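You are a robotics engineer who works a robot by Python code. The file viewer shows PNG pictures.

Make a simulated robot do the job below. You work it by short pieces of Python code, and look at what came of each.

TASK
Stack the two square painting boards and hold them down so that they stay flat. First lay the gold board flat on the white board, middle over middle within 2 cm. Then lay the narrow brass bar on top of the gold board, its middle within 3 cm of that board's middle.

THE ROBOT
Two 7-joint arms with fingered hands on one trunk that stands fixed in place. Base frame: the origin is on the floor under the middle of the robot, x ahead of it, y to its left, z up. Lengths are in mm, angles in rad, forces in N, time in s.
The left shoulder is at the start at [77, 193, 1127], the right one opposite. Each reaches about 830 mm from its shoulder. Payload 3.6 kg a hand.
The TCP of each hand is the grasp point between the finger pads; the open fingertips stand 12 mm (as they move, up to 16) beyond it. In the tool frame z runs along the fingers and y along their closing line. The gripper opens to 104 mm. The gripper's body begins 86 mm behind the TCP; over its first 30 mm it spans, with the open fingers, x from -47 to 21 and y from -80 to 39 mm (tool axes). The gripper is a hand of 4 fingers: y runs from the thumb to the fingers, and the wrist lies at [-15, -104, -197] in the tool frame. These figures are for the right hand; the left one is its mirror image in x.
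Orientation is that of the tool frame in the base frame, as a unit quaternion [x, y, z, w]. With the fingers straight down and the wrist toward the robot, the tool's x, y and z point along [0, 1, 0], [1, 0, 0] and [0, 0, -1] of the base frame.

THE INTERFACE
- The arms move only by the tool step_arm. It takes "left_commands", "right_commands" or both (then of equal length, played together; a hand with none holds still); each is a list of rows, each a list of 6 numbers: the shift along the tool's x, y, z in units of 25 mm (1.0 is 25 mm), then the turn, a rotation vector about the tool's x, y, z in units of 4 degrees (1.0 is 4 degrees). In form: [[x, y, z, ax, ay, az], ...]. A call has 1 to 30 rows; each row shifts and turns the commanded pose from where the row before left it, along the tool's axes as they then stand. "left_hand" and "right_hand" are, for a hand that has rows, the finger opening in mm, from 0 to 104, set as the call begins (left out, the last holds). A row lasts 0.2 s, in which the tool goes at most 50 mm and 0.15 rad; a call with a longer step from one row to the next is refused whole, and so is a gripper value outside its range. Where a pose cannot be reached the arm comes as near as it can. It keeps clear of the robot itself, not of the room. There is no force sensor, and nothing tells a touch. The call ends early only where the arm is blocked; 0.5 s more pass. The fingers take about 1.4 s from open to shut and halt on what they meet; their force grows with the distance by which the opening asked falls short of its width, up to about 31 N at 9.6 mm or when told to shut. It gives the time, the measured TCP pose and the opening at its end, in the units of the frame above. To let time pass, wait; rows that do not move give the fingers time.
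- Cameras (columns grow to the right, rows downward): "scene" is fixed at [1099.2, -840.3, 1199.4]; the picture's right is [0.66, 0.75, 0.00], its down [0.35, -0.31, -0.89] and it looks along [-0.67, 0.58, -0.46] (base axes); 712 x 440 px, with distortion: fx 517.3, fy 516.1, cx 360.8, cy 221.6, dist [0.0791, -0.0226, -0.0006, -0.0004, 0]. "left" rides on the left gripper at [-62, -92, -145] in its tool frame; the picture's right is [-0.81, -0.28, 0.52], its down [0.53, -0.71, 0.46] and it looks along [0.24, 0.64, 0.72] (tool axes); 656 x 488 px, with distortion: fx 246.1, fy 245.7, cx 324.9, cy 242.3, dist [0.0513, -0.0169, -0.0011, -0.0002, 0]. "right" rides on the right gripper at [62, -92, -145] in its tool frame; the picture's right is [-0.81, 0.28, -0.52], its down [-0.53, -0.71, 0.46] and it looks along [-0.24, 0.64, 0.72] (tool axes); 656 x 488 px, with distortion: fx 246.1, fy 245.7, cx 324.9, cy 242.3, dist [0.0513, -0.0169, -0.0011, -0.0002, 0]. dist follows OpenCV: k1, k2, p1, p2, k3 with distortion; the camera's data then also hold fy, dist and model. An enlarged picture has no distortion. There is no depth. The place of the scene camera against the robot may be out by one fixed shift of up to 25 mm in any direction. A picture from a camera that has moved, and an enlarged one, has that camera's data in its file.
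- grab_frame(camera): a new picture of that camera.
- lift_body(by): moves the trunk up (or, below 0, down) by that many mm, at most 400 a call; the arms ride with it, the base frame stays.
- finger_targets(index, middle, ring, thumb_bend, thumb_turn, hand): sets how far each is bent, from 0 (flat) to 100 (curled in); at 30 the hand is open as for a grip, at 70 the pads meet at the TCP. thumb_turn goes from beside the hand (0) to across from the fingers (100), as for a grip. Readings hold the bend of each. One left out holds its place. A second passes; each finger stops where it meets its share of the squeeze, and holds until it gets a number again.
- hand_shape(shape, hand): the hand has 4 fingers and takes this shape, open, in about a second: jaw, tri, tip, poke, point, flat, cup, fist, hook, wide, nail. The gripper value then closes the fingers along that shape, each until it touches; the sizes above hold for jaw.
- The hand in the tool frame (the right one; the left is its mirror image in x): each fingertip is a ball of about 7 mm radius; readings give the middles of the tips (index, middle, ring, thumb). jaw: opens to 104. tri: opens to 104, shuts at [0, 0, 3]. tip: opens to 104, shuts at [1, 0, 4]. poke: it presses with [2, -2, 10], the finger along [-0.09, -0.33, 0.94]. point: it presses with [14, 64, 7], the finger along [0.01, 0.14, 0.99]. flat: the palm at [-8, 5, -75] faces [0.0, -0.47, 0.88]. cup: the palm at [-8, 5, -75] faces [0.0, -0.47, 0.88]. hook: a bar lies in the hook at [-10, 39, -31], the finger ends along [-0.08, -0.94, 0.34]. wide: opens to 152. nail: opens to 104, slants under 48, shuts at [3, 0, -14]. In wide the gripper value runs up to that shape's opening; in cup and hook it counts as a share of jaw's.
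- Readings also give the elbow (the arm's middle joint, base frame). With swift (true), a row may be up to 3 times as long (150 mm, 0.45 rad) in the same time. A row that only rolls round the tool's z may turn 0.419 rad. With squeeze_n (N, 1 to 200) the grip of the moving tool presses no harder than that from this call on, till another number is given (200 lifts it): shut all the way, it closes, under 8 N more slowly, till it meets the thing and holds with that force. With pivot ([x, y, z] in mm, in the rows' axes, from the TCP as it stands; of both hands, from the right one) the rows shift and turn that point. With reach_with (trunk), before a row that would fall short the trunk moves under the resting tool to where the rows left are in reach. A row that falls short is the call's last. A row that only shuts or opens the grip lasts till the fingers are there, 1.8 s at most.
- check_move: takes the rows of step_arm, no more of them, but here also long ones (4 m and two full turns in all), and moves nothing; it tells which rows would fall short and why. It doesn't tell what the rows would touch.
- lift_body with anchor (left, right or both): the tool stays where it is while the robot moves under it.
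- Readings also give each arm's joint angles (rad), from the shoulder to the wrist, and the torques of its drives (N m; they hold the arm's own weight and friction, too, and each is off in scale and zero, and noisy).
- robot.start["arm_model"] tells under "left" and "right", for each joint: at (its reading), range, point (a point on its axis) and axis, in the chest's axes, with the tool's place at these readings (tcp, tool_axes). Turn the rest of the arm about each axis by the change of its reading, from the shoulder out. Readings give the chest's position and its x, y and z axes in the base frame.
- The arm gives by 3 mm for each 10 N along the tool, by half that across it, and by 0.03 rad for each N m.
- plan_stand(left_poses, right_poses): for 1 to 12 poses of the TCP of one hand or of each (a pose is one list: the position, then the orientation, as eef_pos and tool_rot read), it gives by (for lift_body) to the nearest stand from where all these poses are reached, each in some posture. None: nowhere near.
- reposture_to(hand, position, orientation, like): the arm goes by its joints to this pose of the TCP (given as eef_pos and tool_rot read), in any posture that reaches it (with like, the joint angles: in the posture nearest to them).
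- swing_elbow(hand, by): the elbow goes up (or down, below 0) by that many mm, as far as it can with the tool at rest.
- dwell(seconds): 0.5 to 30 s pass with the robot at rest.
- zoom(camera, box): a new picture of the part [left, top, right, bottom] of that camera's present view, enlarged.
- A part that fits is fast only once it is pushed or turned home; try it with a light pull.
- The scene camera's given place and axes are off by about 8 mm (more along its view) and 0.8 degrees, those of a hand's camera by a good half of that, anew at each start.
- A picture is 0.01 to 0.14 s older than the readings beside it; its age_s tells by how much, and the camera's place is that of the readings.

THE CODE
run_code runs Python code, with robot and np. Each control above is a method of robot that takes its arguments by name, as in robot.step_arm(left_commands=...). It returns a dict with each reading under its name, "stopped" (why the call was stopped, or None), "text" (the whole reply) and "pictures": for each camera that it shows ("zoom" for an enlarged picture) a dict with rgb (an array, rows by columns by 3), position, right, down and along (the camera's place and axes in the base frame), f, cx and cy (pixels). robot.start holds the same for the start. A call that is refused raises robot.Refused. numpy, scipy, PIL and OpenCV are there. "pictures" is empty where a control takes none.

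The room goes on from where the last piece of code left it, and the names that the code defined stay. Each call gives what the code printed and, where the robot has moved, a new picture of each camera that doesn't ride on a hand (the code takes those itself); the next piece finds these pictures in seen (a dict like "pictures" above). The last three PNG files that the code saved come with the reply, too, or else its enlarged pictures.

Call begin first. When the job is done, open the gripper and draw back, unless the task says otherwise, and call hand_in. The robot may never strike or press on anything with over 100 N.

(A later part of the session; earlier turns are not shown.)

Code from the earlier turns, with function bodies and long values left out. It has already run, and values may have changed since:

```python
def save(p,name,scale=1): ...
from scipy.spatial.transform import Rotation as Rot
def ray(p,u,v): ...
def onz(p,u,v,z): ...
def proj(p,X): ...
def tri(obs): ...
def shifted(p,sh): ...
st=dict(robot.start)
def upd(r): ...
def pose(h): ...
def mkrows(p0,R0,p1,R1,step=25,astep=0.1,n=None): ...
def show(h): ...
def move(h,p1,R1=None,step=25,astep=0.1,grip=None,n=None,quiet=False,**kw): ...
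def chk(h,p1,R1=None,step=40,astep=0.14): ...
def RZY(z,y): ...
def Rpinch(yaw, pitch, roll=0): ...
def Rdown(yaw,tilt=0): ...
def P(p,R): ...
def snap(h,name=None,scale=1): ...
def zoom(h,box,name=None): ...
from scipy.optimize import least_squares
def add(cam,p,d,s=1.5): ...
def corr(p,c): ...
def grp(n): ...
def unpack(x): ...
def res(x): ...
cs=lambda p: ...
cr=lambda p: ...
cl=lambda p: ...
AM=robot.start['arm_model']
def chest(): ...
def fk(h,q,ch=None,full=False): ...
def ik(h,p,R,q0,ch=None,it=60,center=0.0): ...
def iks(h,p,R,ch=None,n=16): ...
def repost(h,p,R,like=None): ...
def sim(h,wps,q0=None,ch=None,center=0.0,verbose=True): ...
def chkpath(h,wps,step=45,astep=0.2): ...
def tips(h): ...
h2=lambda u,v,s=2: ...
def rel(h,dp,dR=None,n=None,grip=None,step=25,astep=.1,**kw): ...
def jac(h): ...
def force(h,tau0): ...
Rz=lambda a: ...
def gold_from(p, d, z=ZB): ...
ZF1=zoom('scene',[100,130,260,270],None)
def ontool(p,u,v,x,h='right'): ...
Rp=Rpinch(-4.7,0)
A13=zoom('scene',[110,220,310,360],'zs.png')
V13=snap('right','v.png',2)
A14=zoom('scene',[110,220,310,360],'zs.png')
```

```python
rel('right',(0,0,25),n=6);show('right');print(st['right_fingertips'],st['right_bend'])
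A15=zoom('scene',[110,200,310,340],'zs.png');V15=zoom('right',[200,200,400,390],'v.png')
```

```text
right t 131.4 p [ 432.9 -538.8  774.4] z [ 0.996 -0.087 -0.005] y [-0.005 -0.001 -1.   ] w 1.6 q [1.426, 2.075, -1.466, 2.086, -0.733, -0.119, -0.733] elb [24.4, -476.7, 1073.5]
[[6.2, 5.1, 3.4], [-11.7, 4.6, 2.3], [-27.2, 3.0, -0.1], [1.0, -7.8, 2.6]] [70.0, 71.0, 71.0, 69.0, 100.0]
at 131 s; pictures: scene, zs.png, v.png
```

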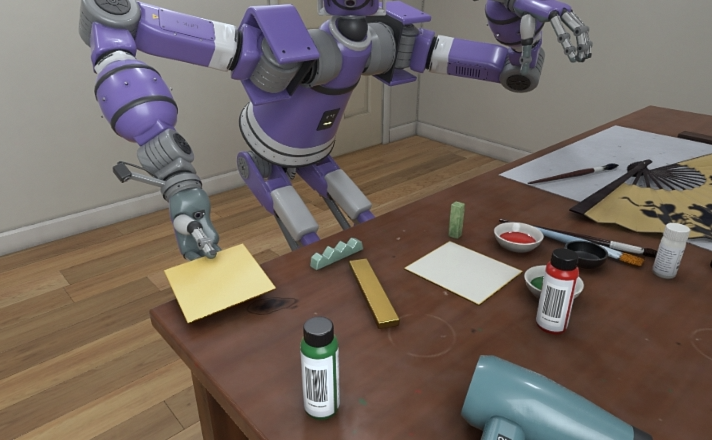

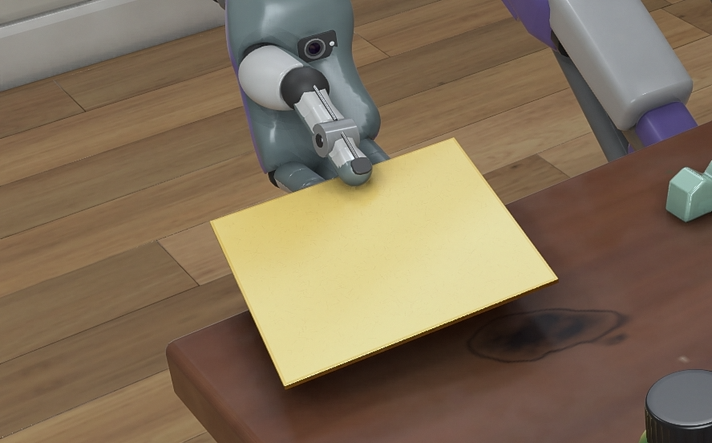

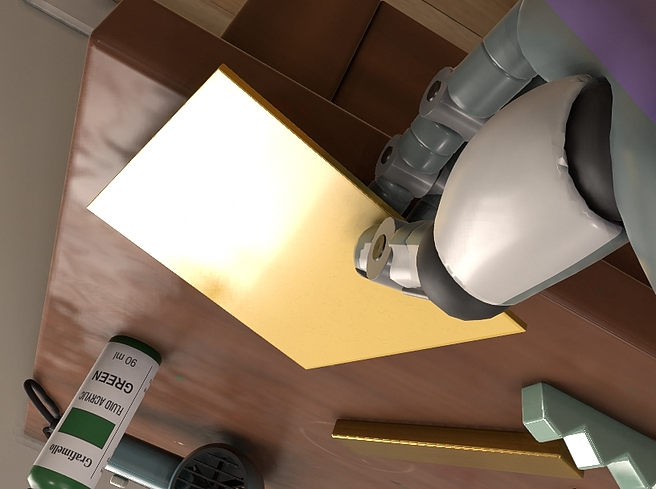

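```python
LOC={'g1':(-68,-60.2,0),'g2':(68,-60.2,0),'g3':(68,60.2,0),'g4':(-68,60.2,0)}
def board_pose(ob,x0):
    def f(x):
        R=Rot.from_euler('ZYX',x[3:],degrees=True)
        return np.concatenate([proj(p,x[:3]+R.apply(LOC[k]))-uv for p,d in ob for k,uv in d.items()])
    s=least_squares(f,np.array(x0,float));R=Rot.from_euler('ZYX',s.x[3:],degrees=True)
    print('centre',s.x[:3],'yaw,pitch,roll',s.x[3:],'rms',round(float(np.sqrt(np.mean(s.fun**2))),2))
    print({k:(s.x[:3]+R.apply(v)).round(1).tolist() for k,v in LOC.items()});return s.x[:3],R
c,Rb=board_pose([(cs(A14),dict(g1=(231,198),g2=(342,321),g3=(596,211),g4=(463,112)))],[490,-544,755,-5,0,0])
c,Rb=board_pose([(cs(A15),dict(g1=(209,221),g2=(285,386),g3=(558,279),g4=(455,138)))],[490,-544,775,-5,0,0])
c,Rb=board_pose([(cs(A15),dict(g1=(209,221),g2=(285,386),g3=(558,279),g4=(455,138))),(cr(V15),dict(g1=(220,68),g2=(86,208),g3=(306,369),g4=(524,332)))],[490,-544,775,-5,0,0])
upd(robot.dwell(seconds=2));print(st['right_fingertips'],st['right_bend'])
A16=zoom('scene',[110,200,310,340],'zs.png')
```

```text
centre [ 494.499 -544.422  759.374] yaw,pitch,roll [-4.315 -5.085  2.049] rms 0.28
{'g1': [422.6, -599.3, 751.2], 'g2': [557.7, -609.5, 763.3], 'g3': [566.4, -489.5, 767.5], 'g4': [431.3, -479.3, 755.5]}
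centre [ 493.241 -557.499  774.647] yaw,pitch,roll [-11.25    1.975   5.295] rms 0.52
{'g1': [414.7, -603.0, 771.4], 'g2': [548.0, -629.5, 766.8], 'g3': [571.8, -512.0, 777.9], 'g4': [438.5, -485.5, 782.5]}
centre [ 492.708 -559.513  773.65 ] yaw,pitch,roll [-10.973   1.768   5.316] rms 3.5
{'g1': [414.4, -605.4, 770.2], 'g2': [547.9, -631.3, 766.0], 'g3': [571.0, -513.6, 777.1], 'g4': [437.6, -487.8, 781.3]}
[[5.6, 4.5, 2.7], [-11.4, 5.4, 4.0], [-27.2, 3.0, -0.1], [1.0, -7.8, 2.6]] [71.0, 71.0, 71.0, 69.0, 100.0]
at 133 s; pictures: scene, zs.png
```

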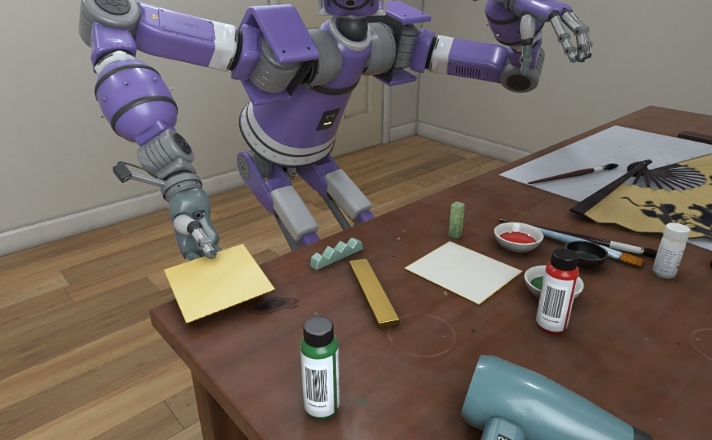

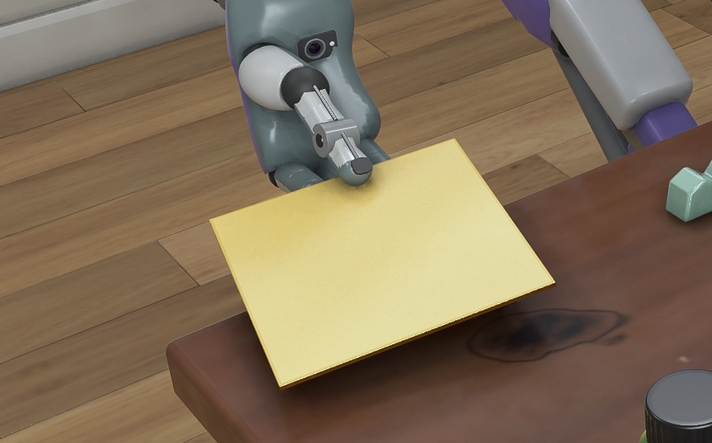

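```python
def path(h,wps,step=15,astep=0.05,**kw):
    p0,R0=pose(h);rows=[]
    for p1,R1 in wps:
        rows+=mkrows(p0,R0,p1,R1,step,astep);p0,R0=np.array(p1,float),R1
    for i in range(0,len(rows),30):
        r=upd(robot.step_arm(**{h+'_commands':rows[i:i+30]},**kw))
        if r.get('stopped'):break
    p,R=pose(h);print(len(rows),'rows; err',p-p0,round(float(np.degrees((R.inv()*R0).magnitude())),2));show(h)
wps=[((435,-539,825),Rpinch(-4.7,0)),((500,-520,850),Rpinch(0,0)),((580,-400,850),Rpinch(6,0)),((625,-275,850),Rpinch(10,5))]
chkpath('right',wps+[((632,-254,800),Rpinch(11,25)),((625,-254,780),Rpinch(11,45))])
```

```text
15 every row is in reach
right fingertips at the last pose, as now bent (base frame): [[626.0, -260.0, 775.0], [623.0, -244.0, 774.0], [619.0, -228.0, 778.0], [633.0, -254.0, 785.0]]
at 133 s; pictures: scene
```

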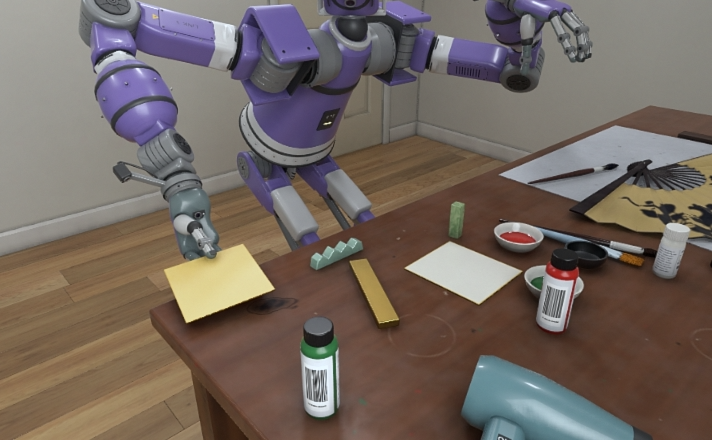

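```python
path('right',wps[:2])
A17=zoom('scene',[170,170,370,310],'zs.png');print(st['right_fingertips'],st['right_bend'])
```

```text
9 rows; err [ 2.1  1.7 -0.2] 0.28
right t 135.8 p [ 502.1 -518.3  849.8] z [1.    0.002 0.004] y [ 0.004 -0.002 -1.   ] w 2.1 q [1.093, 2.117, -0.967, 2.021, -0.627, 0.021, -0.648] elb [64.8, -470.3, 1111.1]
[[7.2, 4.2, 3.4], [-11.4, 5.4, 4.0], [-27.2, 3.0, -0.1], [1.0, -7.8, 2.6]] [71.0, 71.0, 71.0, 69.0, 100.0]
at 136 s; pictures: scene, zs.png
```

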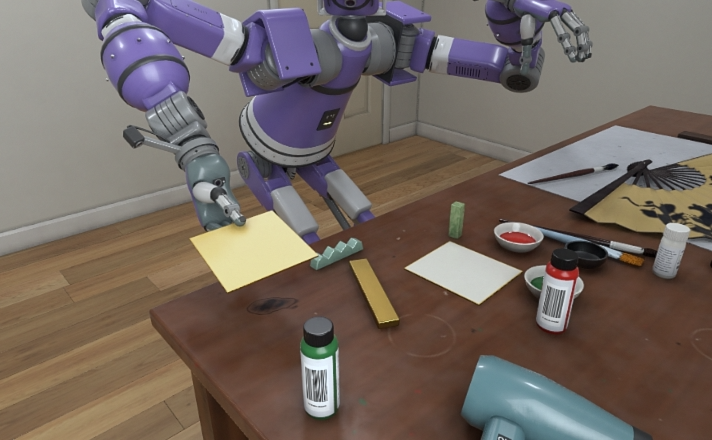

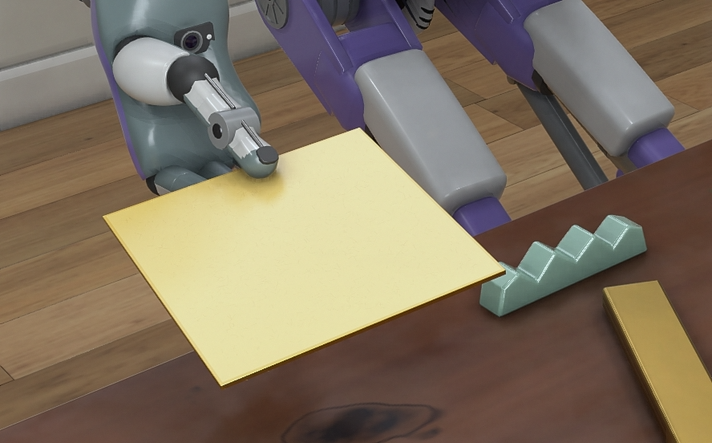

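```python
c,Rb=board_pose([(cs(A17),dict(g1=(102,216),g2=(220,383),g3=(505,269),g4=(360,127)))],[560,-520,850,-5,0,0])
path('right',[((580,-400,850),Rpinch(4,0)),((625,-275,845),Rpinch(8,8))])
A18=zoom('scene',[360,150,580,320],'zs.png');print(st['right_fingertips'],st['right_bend']);V18=snap('right','v.png',2)
```

```text
centre [ 561.698 -536.118  849.245] yaw,pitch,roll [-8.172  3.339  4.87 ] rms 0.44
{'g1': [485.7, -585.8, 848.1], 'g2': [620.1, -605.1, 840.2], 'g3': [637.7, -486.4, 850.4], 'g4': [503.3, -467.1, 858.3]}
19 rows; err [-0.4 -1.6  1.5] 0.28
right t 140.0 p [ 624.6 -276.6  846.5] z [ 0.982  0.136 -0.135] y [-0.134 -0.018 -0.991] w 2.1 q [0.162, 2.566, 0.04, 2.105, 0.377, -0.274, -1.004] elb [262.6, -360.8, 1190.1]
[[6.1, 5.7, 3.3], [-10.4, 4.9, 3.1], [-26.9, 1.3, -1.4], [1.0, -7.8, 2.6]] [71.0, 71.0, 72.0, 69.0, 100.0]
at 140 s; pictures: scene, zs.png, v.png
```

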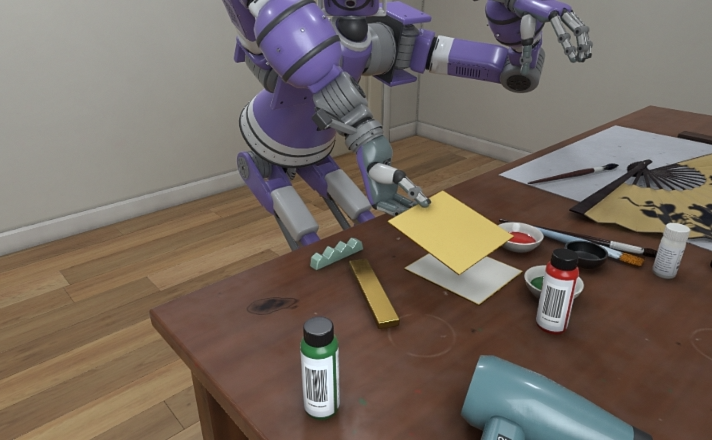

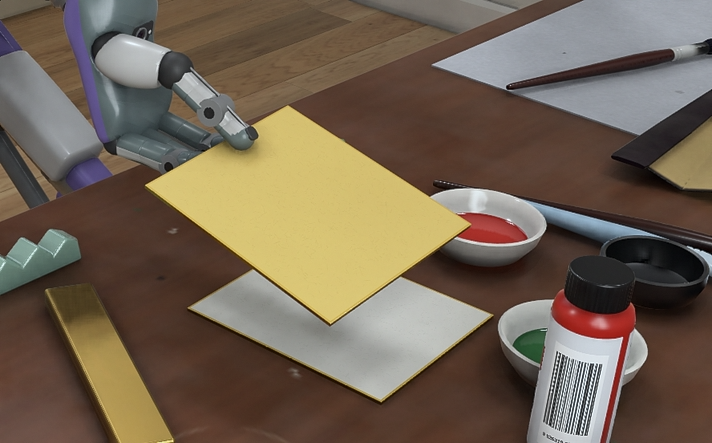

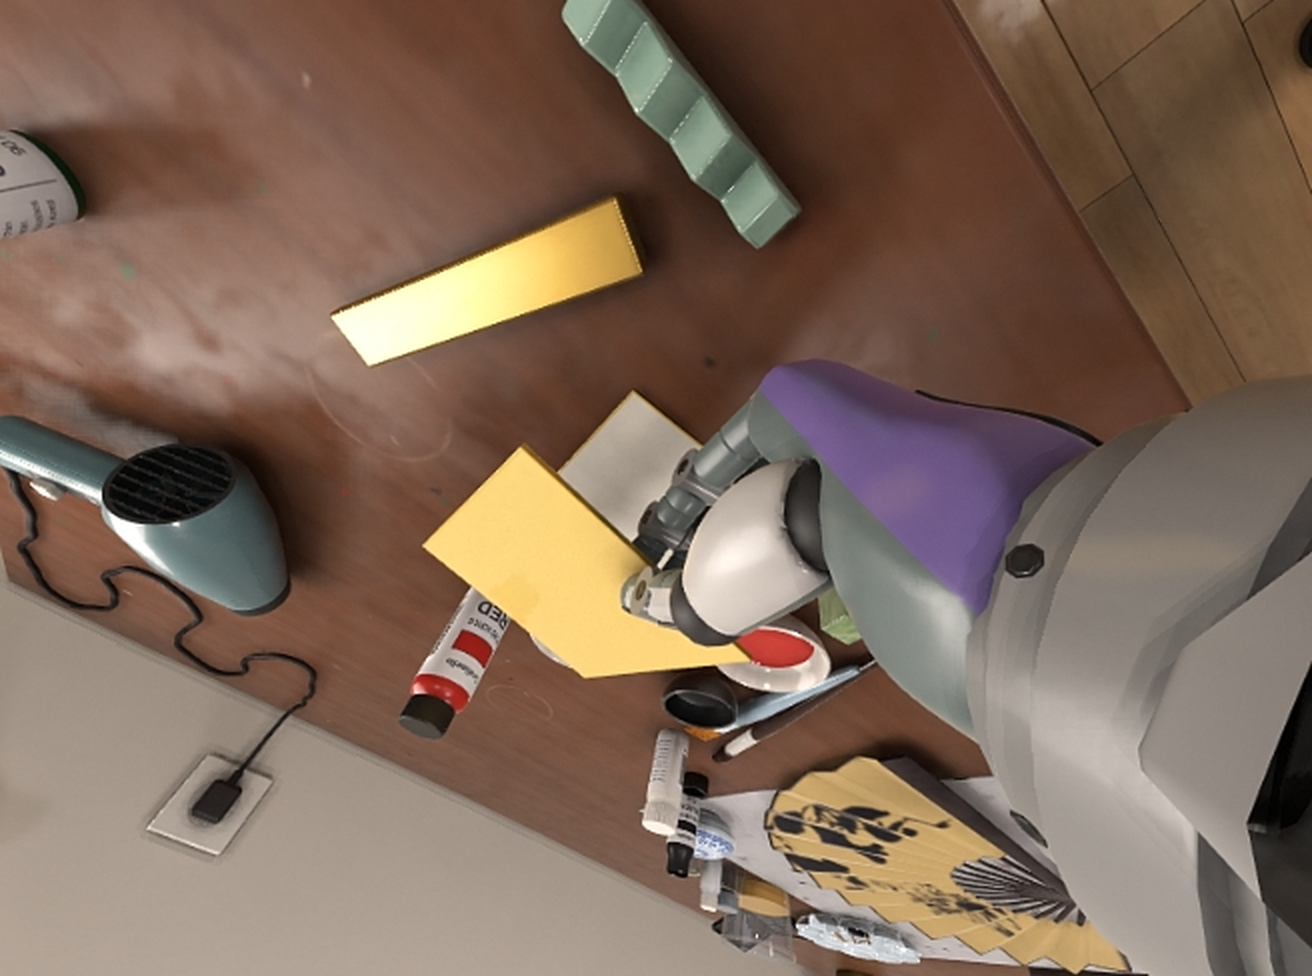

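```python
c,Rb=board_pose([(cs(A18),dict(g1=(145,185),g2=(330,322),g3=(472,225),g4=(288,106)))],[690,-280,840,0,10,0])
c2,Rb2=board_pose([(cs(A18),dict(g1=(145,185),g2=(330,322),g3=(472,225),g4=(288,106))),(cr(V18),dict(g1=h2(522,446),g2=h2(423,546),g3=h2(585,678),g4=h2(752,660)))],[690,-280,840,0,10,0])
print('white',[onz(cs(A18),u,v,752.5) for u,v in [(188,308),(381,401),(494,316)]],onz(cr(V18),*h2(633,391),752.5))
Ph,Rh=pose('right');cb=Rh.inv().apply(c-Ph);Rbh=Rh.inv()*Rb;print('board in tool',cb,Rbh.as_matrix())
print('pinch in board',Rb.inv().apply(tips('right')-c))
```

```text
centre [ 684.937 -283.693  836.284] yaw,pitch,roll [ 0.639 11.834  6.701] rms 0.31
{'g1': [617.6, -344.2, 843.4], 'g2': [750.7, -342.8, 815.5], 'g3': [752.3, -223.2, 829.2], 'g4': [619.2, -224.6, 857.1]}
centre [ 685.206 -285.293  835.935] yaw,pitch,roll [ 0.989 11.731  6.449] rms 2.13
{'g1': [618.3, -346.3, 843.1], 'g2': [751.4, -344.0, 815.5], 'g3': [752.1, -224.3, 828.7], 'g4': [619.0, -226.6, 856.4]}
white [array([ 625.479, -312.424,  752.5  ]), array([ 759.934, -302.159,  752.5  ]), array([ 752.498, -182.148,  752.5  ])] [ 626.322 -318.955  752.5  ]
board in tool [15.293  2.183 59.637] [[ 0.123 -0.982  0.141]
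 [ 0.072 -0.133 -0.988]
 [ 0.99   0.132  0.054]]
pinch in board [[-56.639   1.123  -7.842]
 [-58.929  17.411  -9.39 ]
 [-65.677  33.503  -8.405]
 [-58.935   7.836   4.745]]
at 140 s; pictures: none, as the robot has not moved
```

```python
Wc=np.array([689.2,-248.0,752.5]);wy=4.0;ax=np.array([np.cos(np.radians(wy)),np.sin(np.radians(wy)),0]);ay=np.array([-ax[1],ax[0],0])
E=Wc+ax*(67.7-3)
def hand_for(alpha,lift,E=E):
    Rb_=Rot.from_euler('ZYX',[wy,alpha,0],degrees=True);c_=E+[0,0,lift]-Rb_.apply([68,0,-2.5])
    Rh_=Rb_*Rbh.inv();return c_-Rh_.apply(cb),Rh_
p1,R1=hand_for(25,12);p2,R2=hand_for(25,0);print(p1,R1.apply([0,0,1]),R1.apply([0,1,0]),R1.apply([1,0,0]))
chkpath('right',[(p1,R1),(p2,R2),((657,-247,809),Rpinch(11,40)),((630,-250,809),Rpinch(11,42))],step=20,astep=.1)
sim('right',[(p1,R1),(p2,R2),((657,-247,809),Rpinch(11,40)),((630,-250,809),Rpinch(11,42))]);
```

```text
[ 636.217 -244.249  818.369] [ 0.909  0.196 -0.369] [-0.342 -0.157 -0.926] [ 0.239 -0.968  0.076]
10 every row is in reach
right fingertips at the last pose, as now bent (base frame): [[629.0, -257.0, 802.0], [626.0, -240.0, 802.0], [622.0, -224.0, 807.0], [636.0, -250.0, 813.0]]
[ 636.217 -244.249  818.369] [ 0.066  2.566 -0.025  1.978  0.538  0.003 -0.986] err 173.3 marg 0.0 elb [ 282.982 -362.815 1173.075]
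[ 636.217 -244.249  806.369] [ 0.036  2.566 -0.007  1.975  0.636 -0.031 -1.104] err 163.1 marg 0.0 elb [ 288.927 -362.394 1167.985]
[ 657 -247  809] [-0.145  2.566  0.452  1.557 -0.895  0.823  0.296] err 190.2 marg 0.0 elb [ 323.631 -351.524 1139.193]
[ 630 -250  809] [-0.092  2.566  0.444  1.654 -0.936  0.849  0.343] err 0.6 marg 0.0 elb [ 314.778 -351.707 1150.156]
at 140 s; pictures: scene
```

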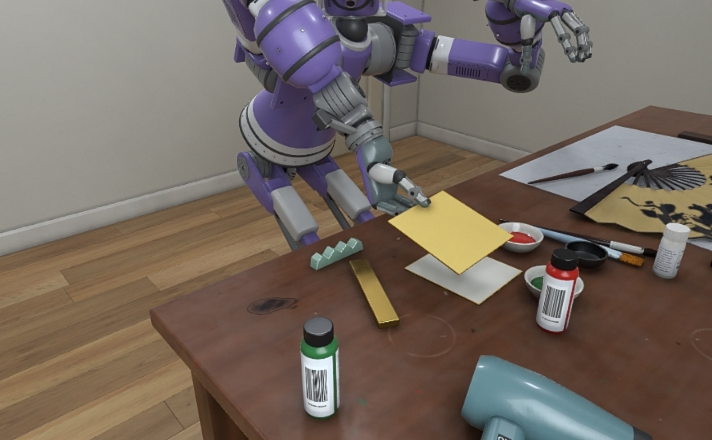

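```python
def selfmotion(h,q,sgn,N=40,ds=0.08):
    rg=np.array(AM[h]['range']);q=np.array(q,float);p,Rm=fk(h,q);R=Rot.from_matrix(Rm);prev=None;out=[]
    for k in range(N):
        pp,Rt,pts,axs=fk(h,q,None,True);J=np.r_[np.cross(axs,pp-pts).T/300,axs.T];n=np.linalg.svd(J)[2][-1]
        if prev is None:n=n*sgn*np.sign(n[1])
        elif n@prev<0:n=-n
        prev=n;q,e,m,el=ik(h,p,R,q+ds*n,it=10)
        if e>1:break
        out.append((q,m,el))
    return out
o=selfmotion('right',st['right_joint angles'],-1,N=70)
for q,m,el in o[::5]:print(q,round(m,2),el)
```

```text
[ 0.161  2.549  0.051  2.105  0.426 -0.281 -1.064] 0.02 [ 262.812 -365.192 1187.415]
[ 0.151  2.452  0.122  2.105  0.657 -0.336 -1.361] 0.11 [ 256.349 -388.109 1171.401]
[ 0.118  2.318  0.233  2.105  0.848 -0.436 -1.644] 0.25 [ 248.274 -416.654 1144.751]
[ 0.029  2.154  0.416  2.105  0.962 -0.582 -1.878] 0.41 [ 239.876 -446.192 1104.741]
[-0.14   2.016  0.669  2.105  1.002 -0.726 -2.035] 0.41 [ 234.169 -466.079 1062.533]
[-0.363  1.933  0.953  2.105  1.008 -0.835 -2.134] 0.41 [ 231.359 -475.71  1028.639]
[-0.609  1.89   1.245  2.105  1.003 -0.918 -2.203] 0.41 [ 230.11  -479.846 1001.972]
[-0.864  1.876  1.539  2.105  0.994 -0.99  -2.259] 0.29 [ 229.672 -481.126  978.766]
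[-1.119  1.885  1.834  2.105  0.981 -1.06  -2.313] 0.03 [ 229.82  -480.312  955.862]
[-1.152  1.888  1.872  2.105  0.979 -1.069 -2.32 ] 0.0 [ 229.898 -480.039  952.785]
[-1.152  1.888  1.872  2.105  0.979 -1.069 -2.32 ] 0.0 [ 229.898 -480.039  952.785]
[-1.152  1.888  1.872  2.105  0.979 -1.069 -2.32 ] 0.0 [ 229.898 -480.039  952.785]
[-1.152  1.888  1.872  2.105  0.979 -1.069 -2.32 ] 0.0 [ 229.898 -480.039  952.785]
[-1.152  1.888  1.872  2.105  0.979 -1.069 -2.32 ] 0.0 [ 229.898 -480.039  952.785]
at 140 s; pictures: none, as the robot has not moved
```

```python
for k in (10,15,20):
    print(o[k][0]);sim('right',[(p1,R1),(p2,R2),((657,-247,809),Rpinch(11,40)),((630,-250,809),Rpinch(11,42)),((600,-260,860),Rpinch(11,35))],o[k][0]);
```

```text
[ 0.118  2.318  0.233  2.105  0.848 -0.436 -1.644]
[ 636.217 -244.249  818.369] [ 0.032  2.566  0.263  1.948  1.564 -0.392 -2.251] err 0.4 marg 0.0 elb [ 291.594 -355.854 1171.125]
[ 636.217 -244.249  806.369] [ 0.     2.566  0.263  1.949  1.486 -0.38  -2.181] err 0.0 marg 0.0 elb [ 297.602 -355.845 1165.276]
[ 657 -247  809] [-0.171  2.566  0.518  1.556  2.172 -0.865 -2.806] err 1.0 marg 0.0 elb [ 327.943 -350.097 1134.744]
[ 630 -250  809] [-0.109  2.538  0.485  1.654  2.159 -0.877 -2.773] err 0.0 marg 0.03 elb [ 314.586 -358.206 1144.186]
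[ 600 -260  860] [ 0.129  2.435  0.405  1.867  2.066 -0.822 -2.686] err 0.0 marg 0.08 elb [ 259.699 -386.2   1170.73 ]
[ 0.029  2.154  0.416  2.105  0.962 -0.582 -1.878]
[ 636.217 -244.249  818.369] [-0.001  2.482  0.349  1.948  1.512 -0.487 -2.258] err 0.0 marg 0.08 elb [ 288.957 -375.636 1155.299]
[ 636.217 -244.249  806.369] [-0.029  2.488  0.341  1.949  1.453 -0.467 -2.202] err 0.0 marg 0.08 elb [ 294.667 -374.119 1150.918]
[ 657 -247  809] [-0.176  2.56   0.53   1.556  2.159 -0.873 -2.799] err 0.0 marg 0.01 elb [ 328.064 -351.417 1133.243]
[ 630 -250  809] [-0.115  2.53   0.497  1.654  2.146 -0.885 -2.766] err 0.0 marg 0.04 elb [ 314.51  -360.098 1142.384]
[ 600 -260  860] [ 0.122  2.424  0.418  1.867  2.052 -0.834 -2.678] err 0.0 marg 0.09 elb [ 259.776 -388.574 1168.267]
[-0.14   2.016  0.669  2.105  1.002 -0.726 -2.035]
[ 636.217 -244.249  818.369] [-0.153  2.275  0.633  1.948  1.4   -0.736 -2.308] err 0.0 marg 0.29 elb [ 283.542 -418.844 1103.626]
[ 636.217 -244.249  806.369] [-0.18   2.279  0.625  1.949  1.36  -0.716 -2.277] err 0.0 marg 0.29 elb [ 287.496 -418.155 1099.246]
[ 657 -247  809] [-0.26   2.464  0.708  1.556  1.993 -0.983 -2.723] err 0.0 marg 0.1 elb [ 327.525 -373.098 1108.493]
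[ 630 -250  809] [-0.205  2.423  0.681  1.654  1.981 -1.007 -2.685] err 0.0 marg 0.14 elb [ 314.006 -383.831 1115.   ]
[ 600 -260  860] [ 0.007  2.283  0.633  1.867  1.883 -0.994 -2.593] err 0.0 marg 0.21 elb [ 262.228 -417.125 1131.358]
at 140 s; pictures: none, as the robot has not moved
```

```python
r=upd(robot.swing_elbow(hand='right',by=-125));show('right')
chkpath('right',[(p1,R1),(p2,R2),((657,-247,809),Rpinch(11,40)),((630,-250,809),Rpinch(11,42))],step=20,astep=.1)
A19=zoom('scene',[360,150,580,320],'zs.png');print(st['right_fingertips'],st['right_bend'])
```

```text
right t 141.6 p [ 623.6 -277.5  845.8] z [ 0.981  0.136 -0.137] y [-0.136 -0.016 -0.991] w 2.1 q [-0.112, 2.028, 0.641, 2.101, 1.011, -0.712, -2.032] elb [234.5, -466.3, 1067.1]
10 every row is in reach
right fingertips at the last pose, as now bent (base frame): [[630.0, -256.0, 802.0], [627.0, -239.0, 803.0], [624.0, -223.0, 807.0], [637.0, -249.0, 813.0]]
[[6.1, 5.7, 3.3], [-10.4, 4.9, 3.1], [-27.0, 1.7, 0.1], [1.0, -7.8, 2.6]] [71.0, 71.0, 71.0, 69.0, 100.0]
at 142 s; pictures: scene, zs.png
```

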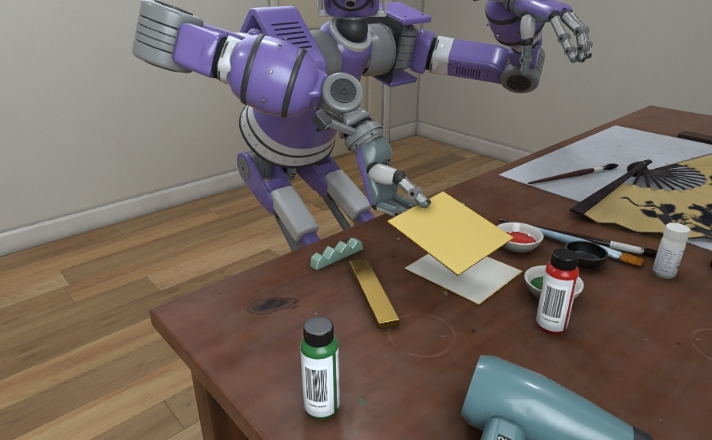

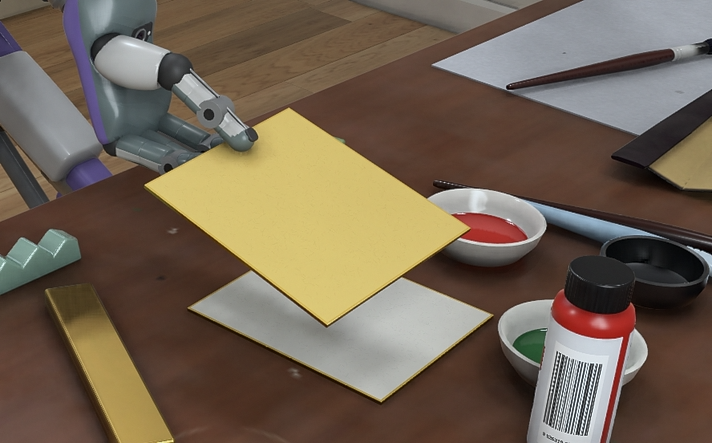

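```python
def regrasp(c,Rb):
    global cb,Rbh
    Ph,Rh=pose('right');cb=Rh.inv().apply(c-Ph);Rbh=Rh.inv()*Rb
c,Rb=board_pose([(cs(A19),dict(g1=(144,185),g2=(326,323),g3=(470,228),g4=(290,108)))],[690,-280,840,0,10,0]);regrasp(c,Rb)
p1,R1=hand_for(25,15)
path('right',[(p1,R1)],step=6,astep=0.03)
A20=zoom('scene',[370,170,560,320],'zs.png');print(st['right_fingertips'],st['right_bend']);V20=snap('right','v.png',2)
```

```text
centre [ 683.409 -282.686  834.38 ] yaw,pitch,roll [-0.34  11.857  6.504] rms 0.39
{'g1': [615.1, -342.1, 841.7], 'g2': [748.2, -342.9, 813.7], 'g3': [751.7, -223.3, 827.1], 'g4': [618.6, -222.5, 855.0]}
10 rows; err [ 0.175  0.95  -0.042] 0.48
right t 143.9 p [ 637.4 -246.   822.7] z [ 0.907  0.204 -0.369] y [-0.343 -0.154 -0.927] w 2.0 q [-0.145, 2.271, 0.635, 1.93, 1.442, -0.733, -2.358] elb [280.4, -421.8, 1104.6]
[[6.1, 5.7, 3.3], [-10.4, 4.9, 3.1], [-26.7, 0.5, -0.9], [1.0, -7.8, 2.6]] [71.0, 71.0, 72.0, 69.0, 100.0]
at 144 s; pictures: scene, zs.png, v.png
```

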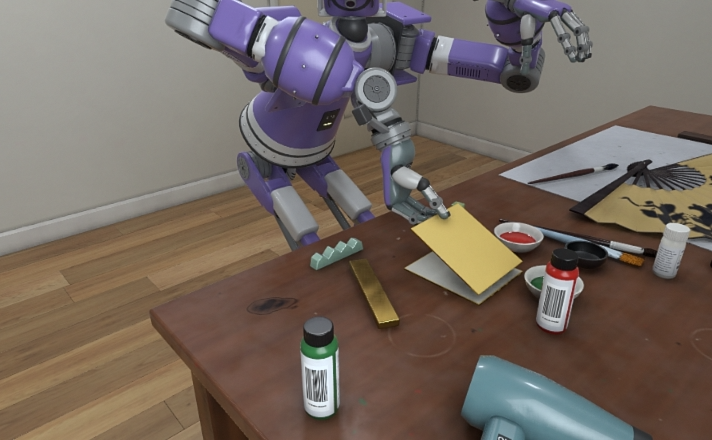

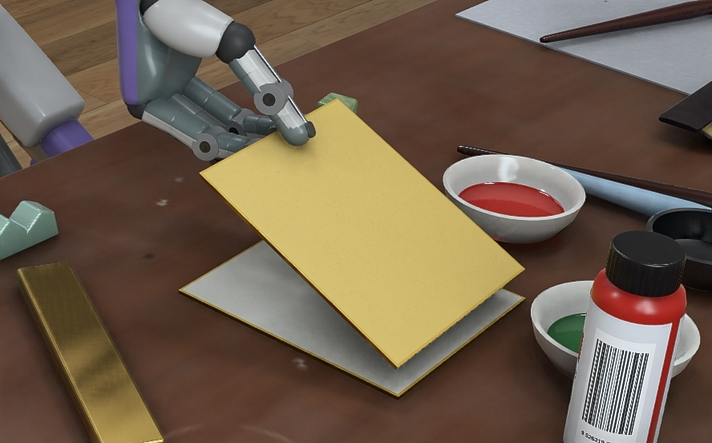

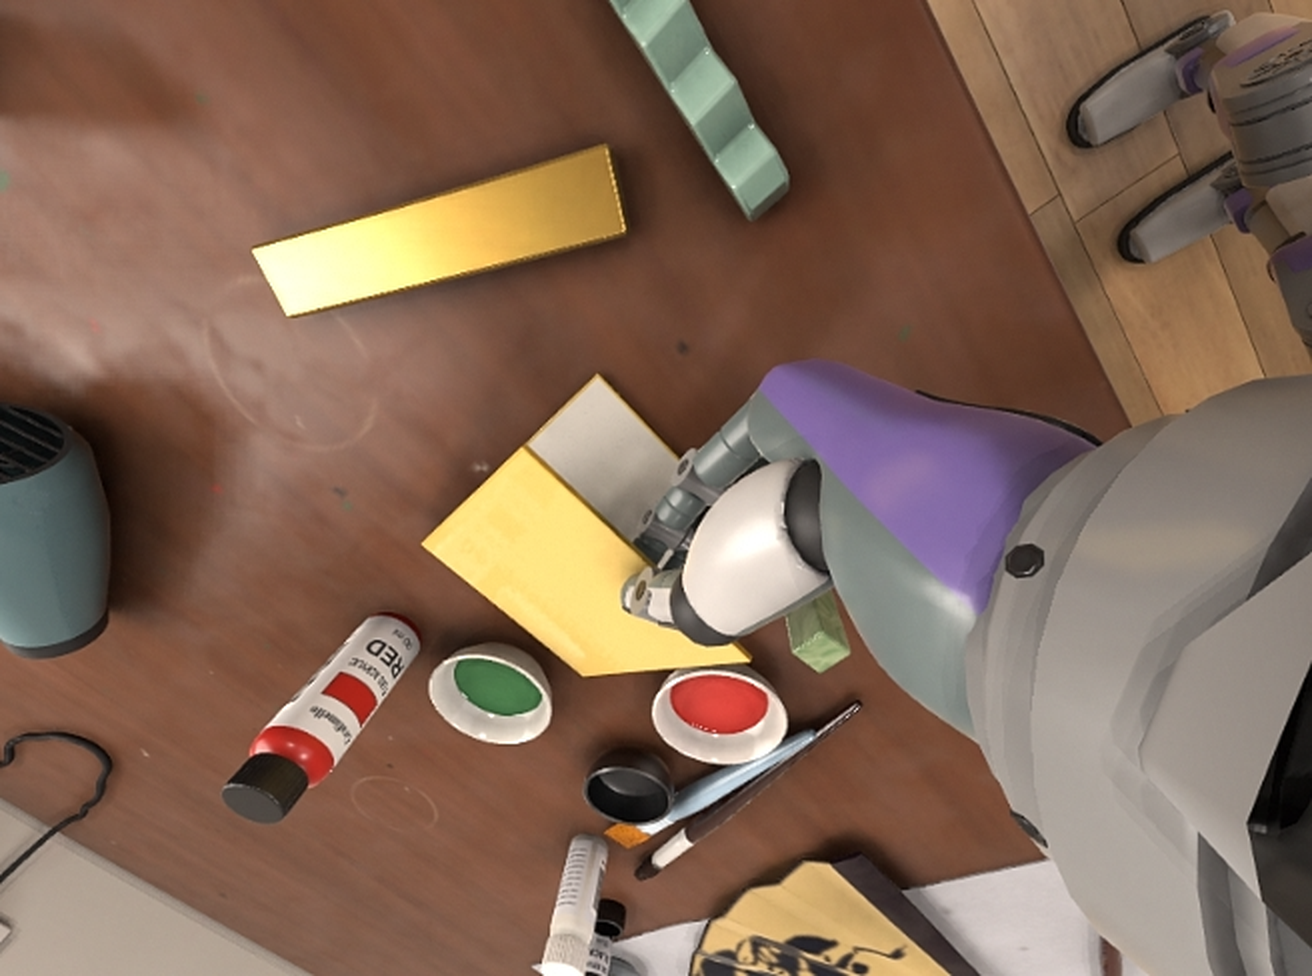

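```python
c,Rb=board_pose([(cs(A20),dict(g1=(199,173),g2=(398,365),g3=(525,268),g4=(337,99)))],[690,-250,800,0,25,0]);regrasp(c,Rb)
board_pose([(cs(A20),dict(g1=(199,173),g2=(398,365),g3=(525,268),g4=(337,99))),(cr(V20),dict(g1=h2(524,446),g2=h2(421,544),g3=h2(584,676),g4=h2(751,662)))],[690,-250,800,0,25,0])
print('white',[onz(cs(A20),u,v,752.5) for u,v in [(178,290),(398,395),(525,298)]],onz(cr(V20),*h2(598,375),752.5))
p2,R2=hand_for(25,0);print(p2-pose('right')[0],np.degrees((R2*pose('right')[1].inv()).as_rotvec()))
```

```text
centre [ 692.334 -247.644  798.537] yaw,pitch,roll [ 4.432 24.83   0.567] rms 0.1
{'g1': [635.2, -312.4, 826.6], 'g2': [758.3, -302.9, 769.4], 'g3': [749.5, -182.8, 770.5], 'g4': [626.4, -192.4, 827.6]}
centre [ 694.841 -252.065  800.742] yaw,pitch,roll [ 4.642 24.977  0.216] rms 1.6
{'g1': [638.2, -317.1, 829.2], 'g2': [761.1, -307.1, 771.8], 'g3': [751.5, -187.1, 772.2], 'g4': [628.6, -197.0, 829.7]}
white [array([ 624.974, -312.891,  752.5  ]), array([ 759.732, -301.861,  752.5  ]), array([ 751.529, -181.572,  752.5  ])] [ 628.064 -317.153  752.5  ]
[  1.045   0.339 -14.925] [-0.526  0.131 -0.193]
at 144 s; pictures: none, as the robot has not moved
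```

```python
rel('right',(0.5,0,-15),n=6);show('right');print(tips('right'))
A21=zoom('scene',[370,170,560,320],'zs.png');zoom('scene',[455,255,535,315],'zs2.png');
```

```text
right t 145.4 p [ 638.9 -246.6  807.2] z [ 0.907  0.206 -0.367] y [-0.341 -0.154 -0.927] w 2.6 q [-0.178, 2.276, 0.623, 1.932, 1.389, -0.705, -2.316] elb [285.5, -419.2, 1096.7]
[[ 641.789 -252.85   802.112]
 [ 637.632 -235.924  801.898]
 [ 631.29  -221.065  805.203]
 [ 644.162 -245.825  813.549]]
at 145 s; pictures: scene, zs.png, zs2.png
```

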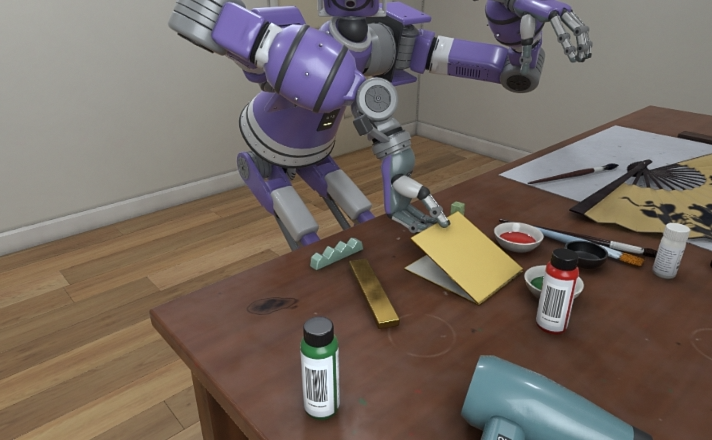

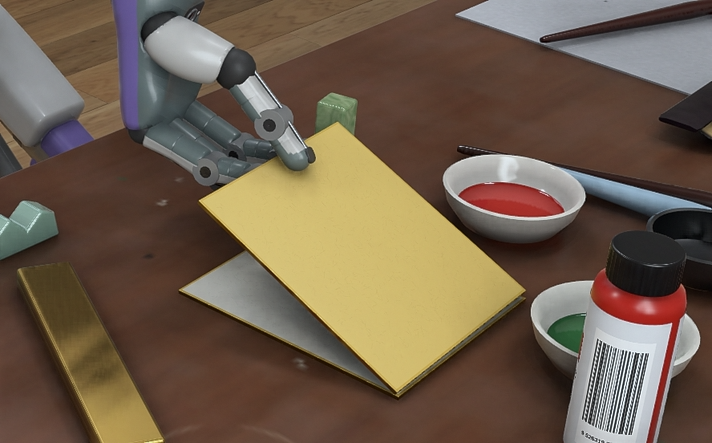

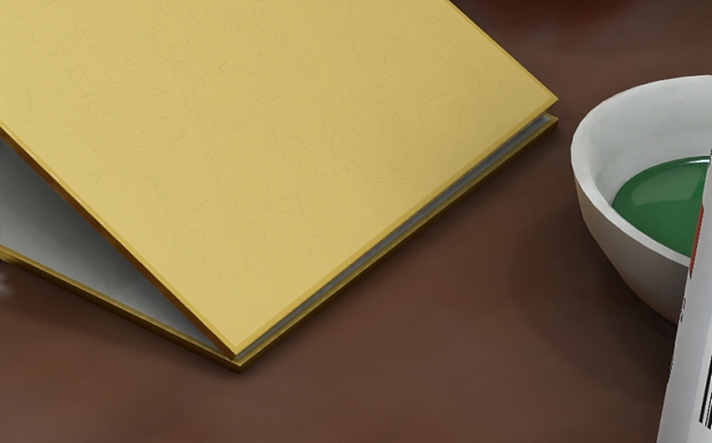

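```python
rel('right',(-2.5,-0.3,-3),n=3);print(tips('right'))
upd(robot.step_arm(right_commands=[[0]*6]*3,right_hand=12));print(tips('right'),st['right_fingertips'],st['right_grip_width'])
A22=zoom('scene',[370,170,560,320],'zs.png');zoom('scene',[455,255,535,315],'zs2.png');zoom('right',[260,210,400,340],'v.png');
```

```text
[[ 639.082 -252.96   798.421]
 [ 634.92  -236.036  798.177]
 [ 629.274 -220.802  799.847]
 [ 641.473 -245.91   809.838]]
[[ 637.299 -252.981  792.628]
 [ 632.328 -237.452  793.161]
 [ 628.007 -222.112  797.368]
 [ 641.833 -245.527  812.364]] [[5.4, 10.8, 3.9], [-10.8, 9.6, 2.4], [-26.4, 4.8, 0.1], [0.7, -10.2, 2.3]] 11.0
at 148 s; pictures: scene, zs.png, zs2.png, v.png
```

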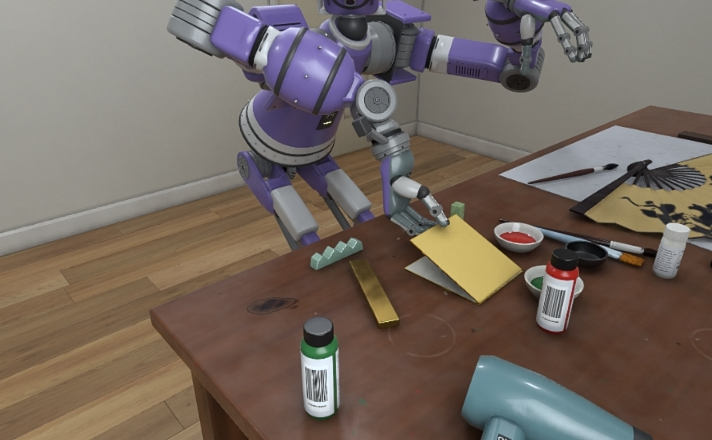

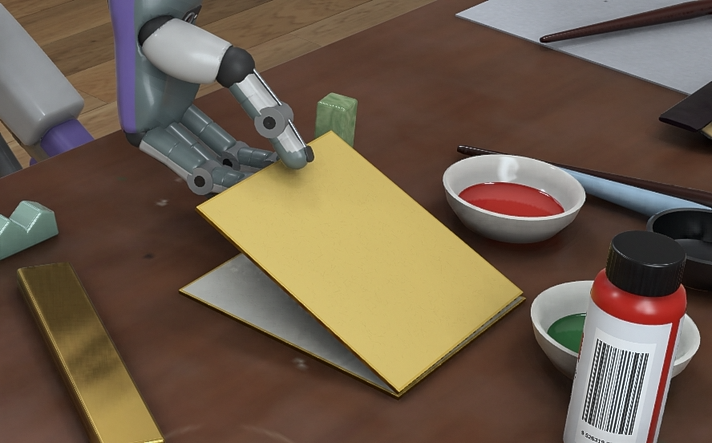

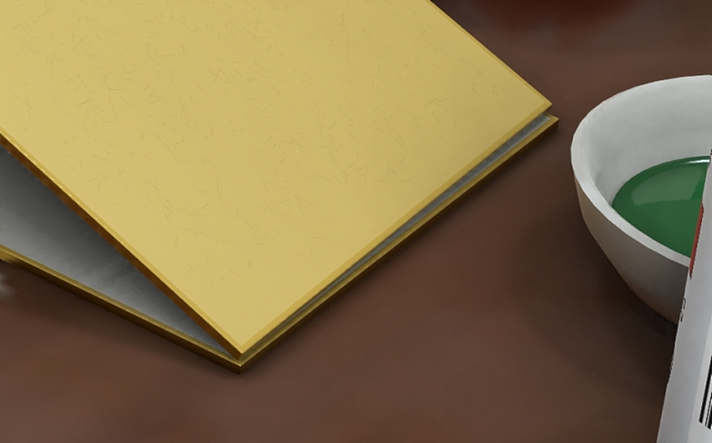

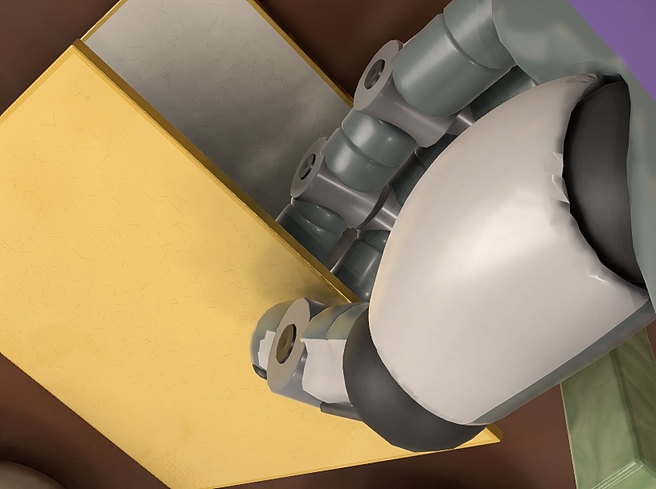

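```python
Rcur=pose('right')[1];ypr=(Rcur*RZY([1,0,0],[0,0,-1]).inv()).as_euler('ZYX',degrees=True);print(ypr)
def lay(u,z,w,th,roll,yaw=12.5,v=-1.5,n=2):
    R=Rpinch(yaw,th,roll);F=Wc+ax*u+ay*v;F[2]=z
    p=F-R.apply([5.8,w/2+6.5,3.8]);move('right',p,R,grip=w,n=n,quiet=True)
    T=tips('right');print('w',st['right_grip_width'],'u',((T-Wc)@ax)[:3],'z',T[:3,2],'q',st['right_joint angles'])
chkpath('right',[(np.array([648,-247,800]),Rpinch(12.5,33,-2)),(np.array([657,-245,809]),Rpinch(12.5,40,0))],step=10,astep=.05)
lay(-54.8,789,21,24.5,-4.5);lay(-57.4,785,31,27,-3.5);lay(-59.3,779.5,43,30,-2.5)
A23=zoom('scene',[370,170,560,320],'zs.png');zoom('scene',[455,255,535,315],'zs2.png');zoom('right',[260,180,400,320],'v.png');
```

```text
[12.815 21.551 -4.305]
8 every row is in reach
right fingertips at the last pose, as now bent (base frame): [[655.0, -251.0, 799.0], [651.0, -235.0, 801.0], [647.0, -219.0, 806.0], [665.0, -244.0, 817.0]]
w 19.9 u [-54.718 -59.144 -63.71 ] z [789.592 789.049 787.476] q [-0.208, 2.286, 0.663, 1.901, 1.471, -0.759, -2.386]
w 29.5 u [-58.64  -61.337 -67.354] z [786.626 785.869 784.892] q [-0.209, 2.299, 0.675, 1.873, 1.541, -0.784, -2.424]
w 41.1 u [-57.633 -60.684 -67.367] z [778.304 777.721 778.585] q [-0.234, 2.325, 0.702, 1.806, 1.662, -0.827, -2.52]
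at 150 s; pictures: scene, zs.png, zs2.png, v.png
```

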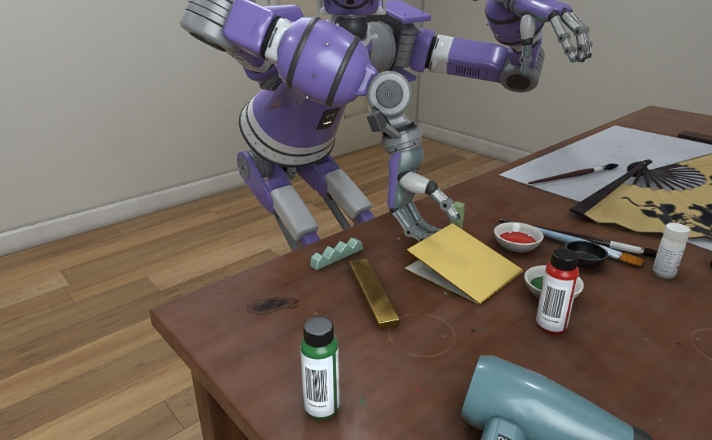

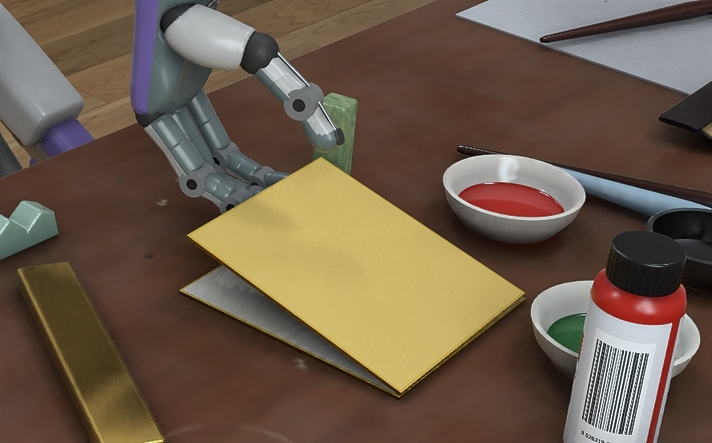

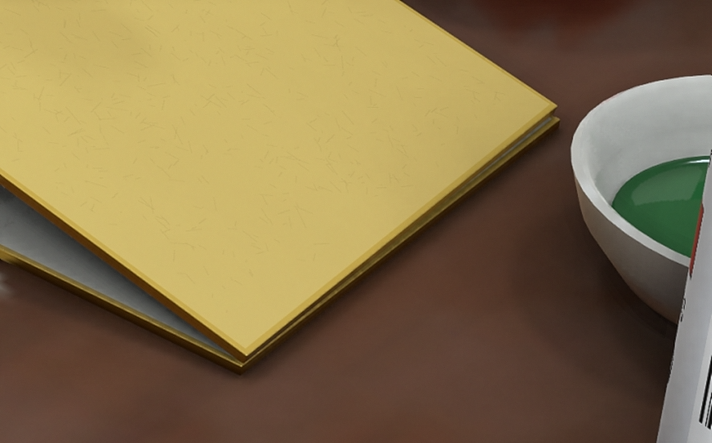

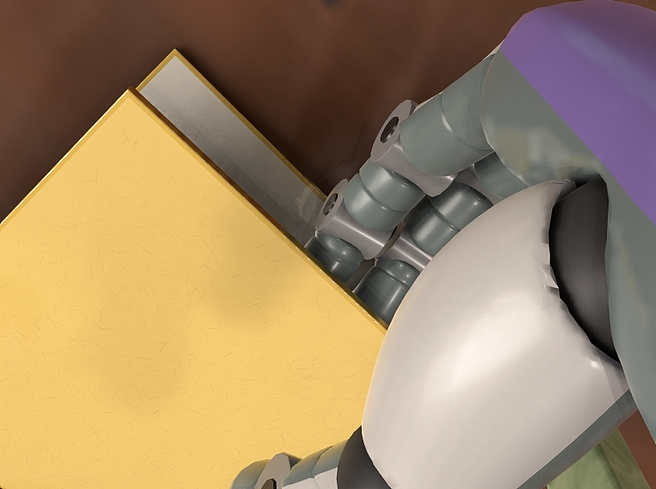

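```python
lay(-62.3,774.5,55,33,-1.5);lay(-64.3,770.5,67,35.5,-1);lay(-66.3,766.5,80,38,0)
A24=zoom('scene',[370,170,560,320],'zs.png');zoom('scene',[455,255,535,315],'zs2.png');zoom('right',[260,160,400,300],'v.png');
```

```text
w 52.9 u [-63.764 -66.201 -72.662] z [773.264 773.013 774.077] q [-0.246, 2.351, 0.721, 1.758, 1.742, -0.881, -2.564]
w 66.6 u [-62.596 -65.54  -71.961] z [769.7   770.595 770.744] q [-0.264, 2.377, 0.74, 1.707, 1.798, -0.918, -2.601]
w 81.3 u [-66.497 -69.271 -74.047] z [765.753 766.83  768.387] q [-0.318, 2.374, 0.826, 1.637, 1.847, -1.014, -2.662]
at 153 s; pictures: scene, zs.png, zs2.png, v.png
```

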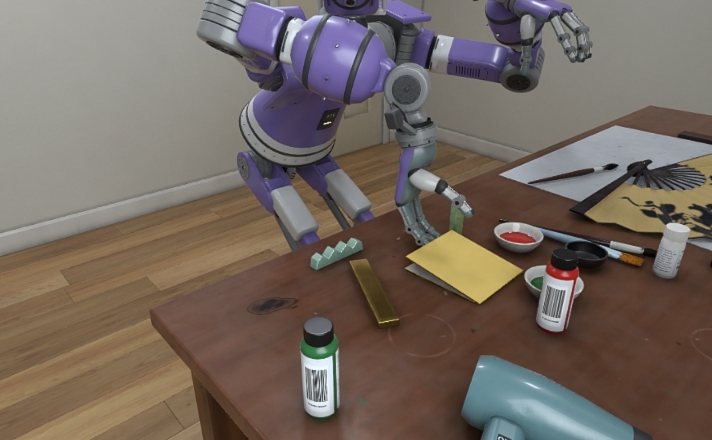

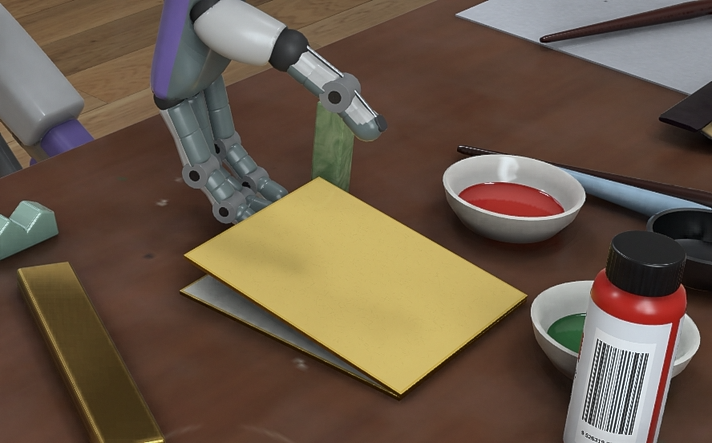

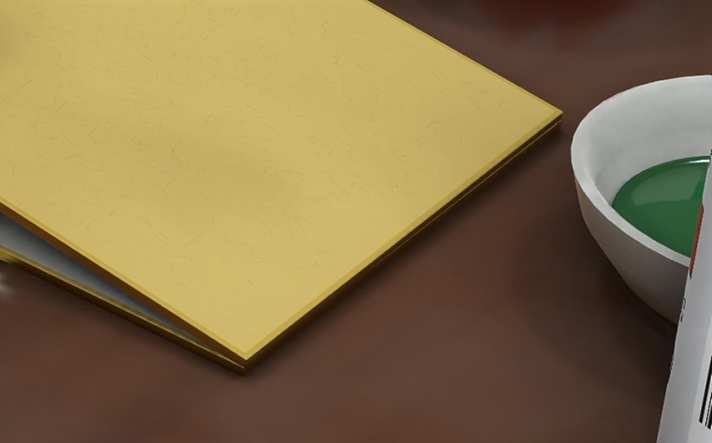

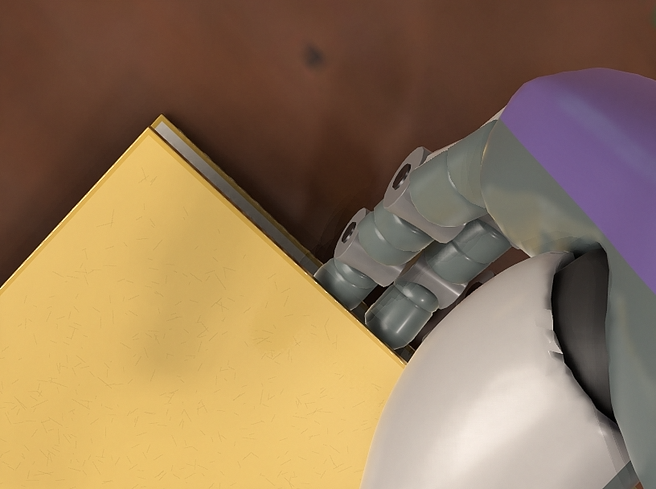

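```python
lay(-68.5,763,92,40,0.5);lay(-70.5,760,102,42,0.5)
zoom('scene',[370,170,560,320],'zs0.png')
lay(-74,759,102,42,0.5);lay(-78,759,102,42,0.5)
A25=zoom('scene',[370,170,560,320],'zs.png');zoom('right',[260,160,400,300],'v.png');
```

```text
w 93.2 u [-68.089 -71.389 -76.309] z [762.806 762.429 763.935] q [-0.353, 2.382, 0.873, 1.593, 1.857, -1.063, -2.674]
w 95.5 u [-69.791 -72.402 -76.53 ] z [761.133 759.514 763.443] q [-0.375, 2.409, 0.902, 1.527, 1.902, -1.121, -2.717]
w 95.5 u [-74.717 -77.339 -81.486] z [759.086 757.429 761.322] q [-0.368, 2.393, 0.895, 1.553, 1.892, -1.117, -2.707]
w 95.5 u [-79.862 -82.371 -86.413] z [762.466 760.617 764.344] q [-0.353, 2.391, 0.887, 1.574, 1.88, -1.121, -2.679]
at 158 s; pictures: scene, zs0.png, zs.png, v.png
```

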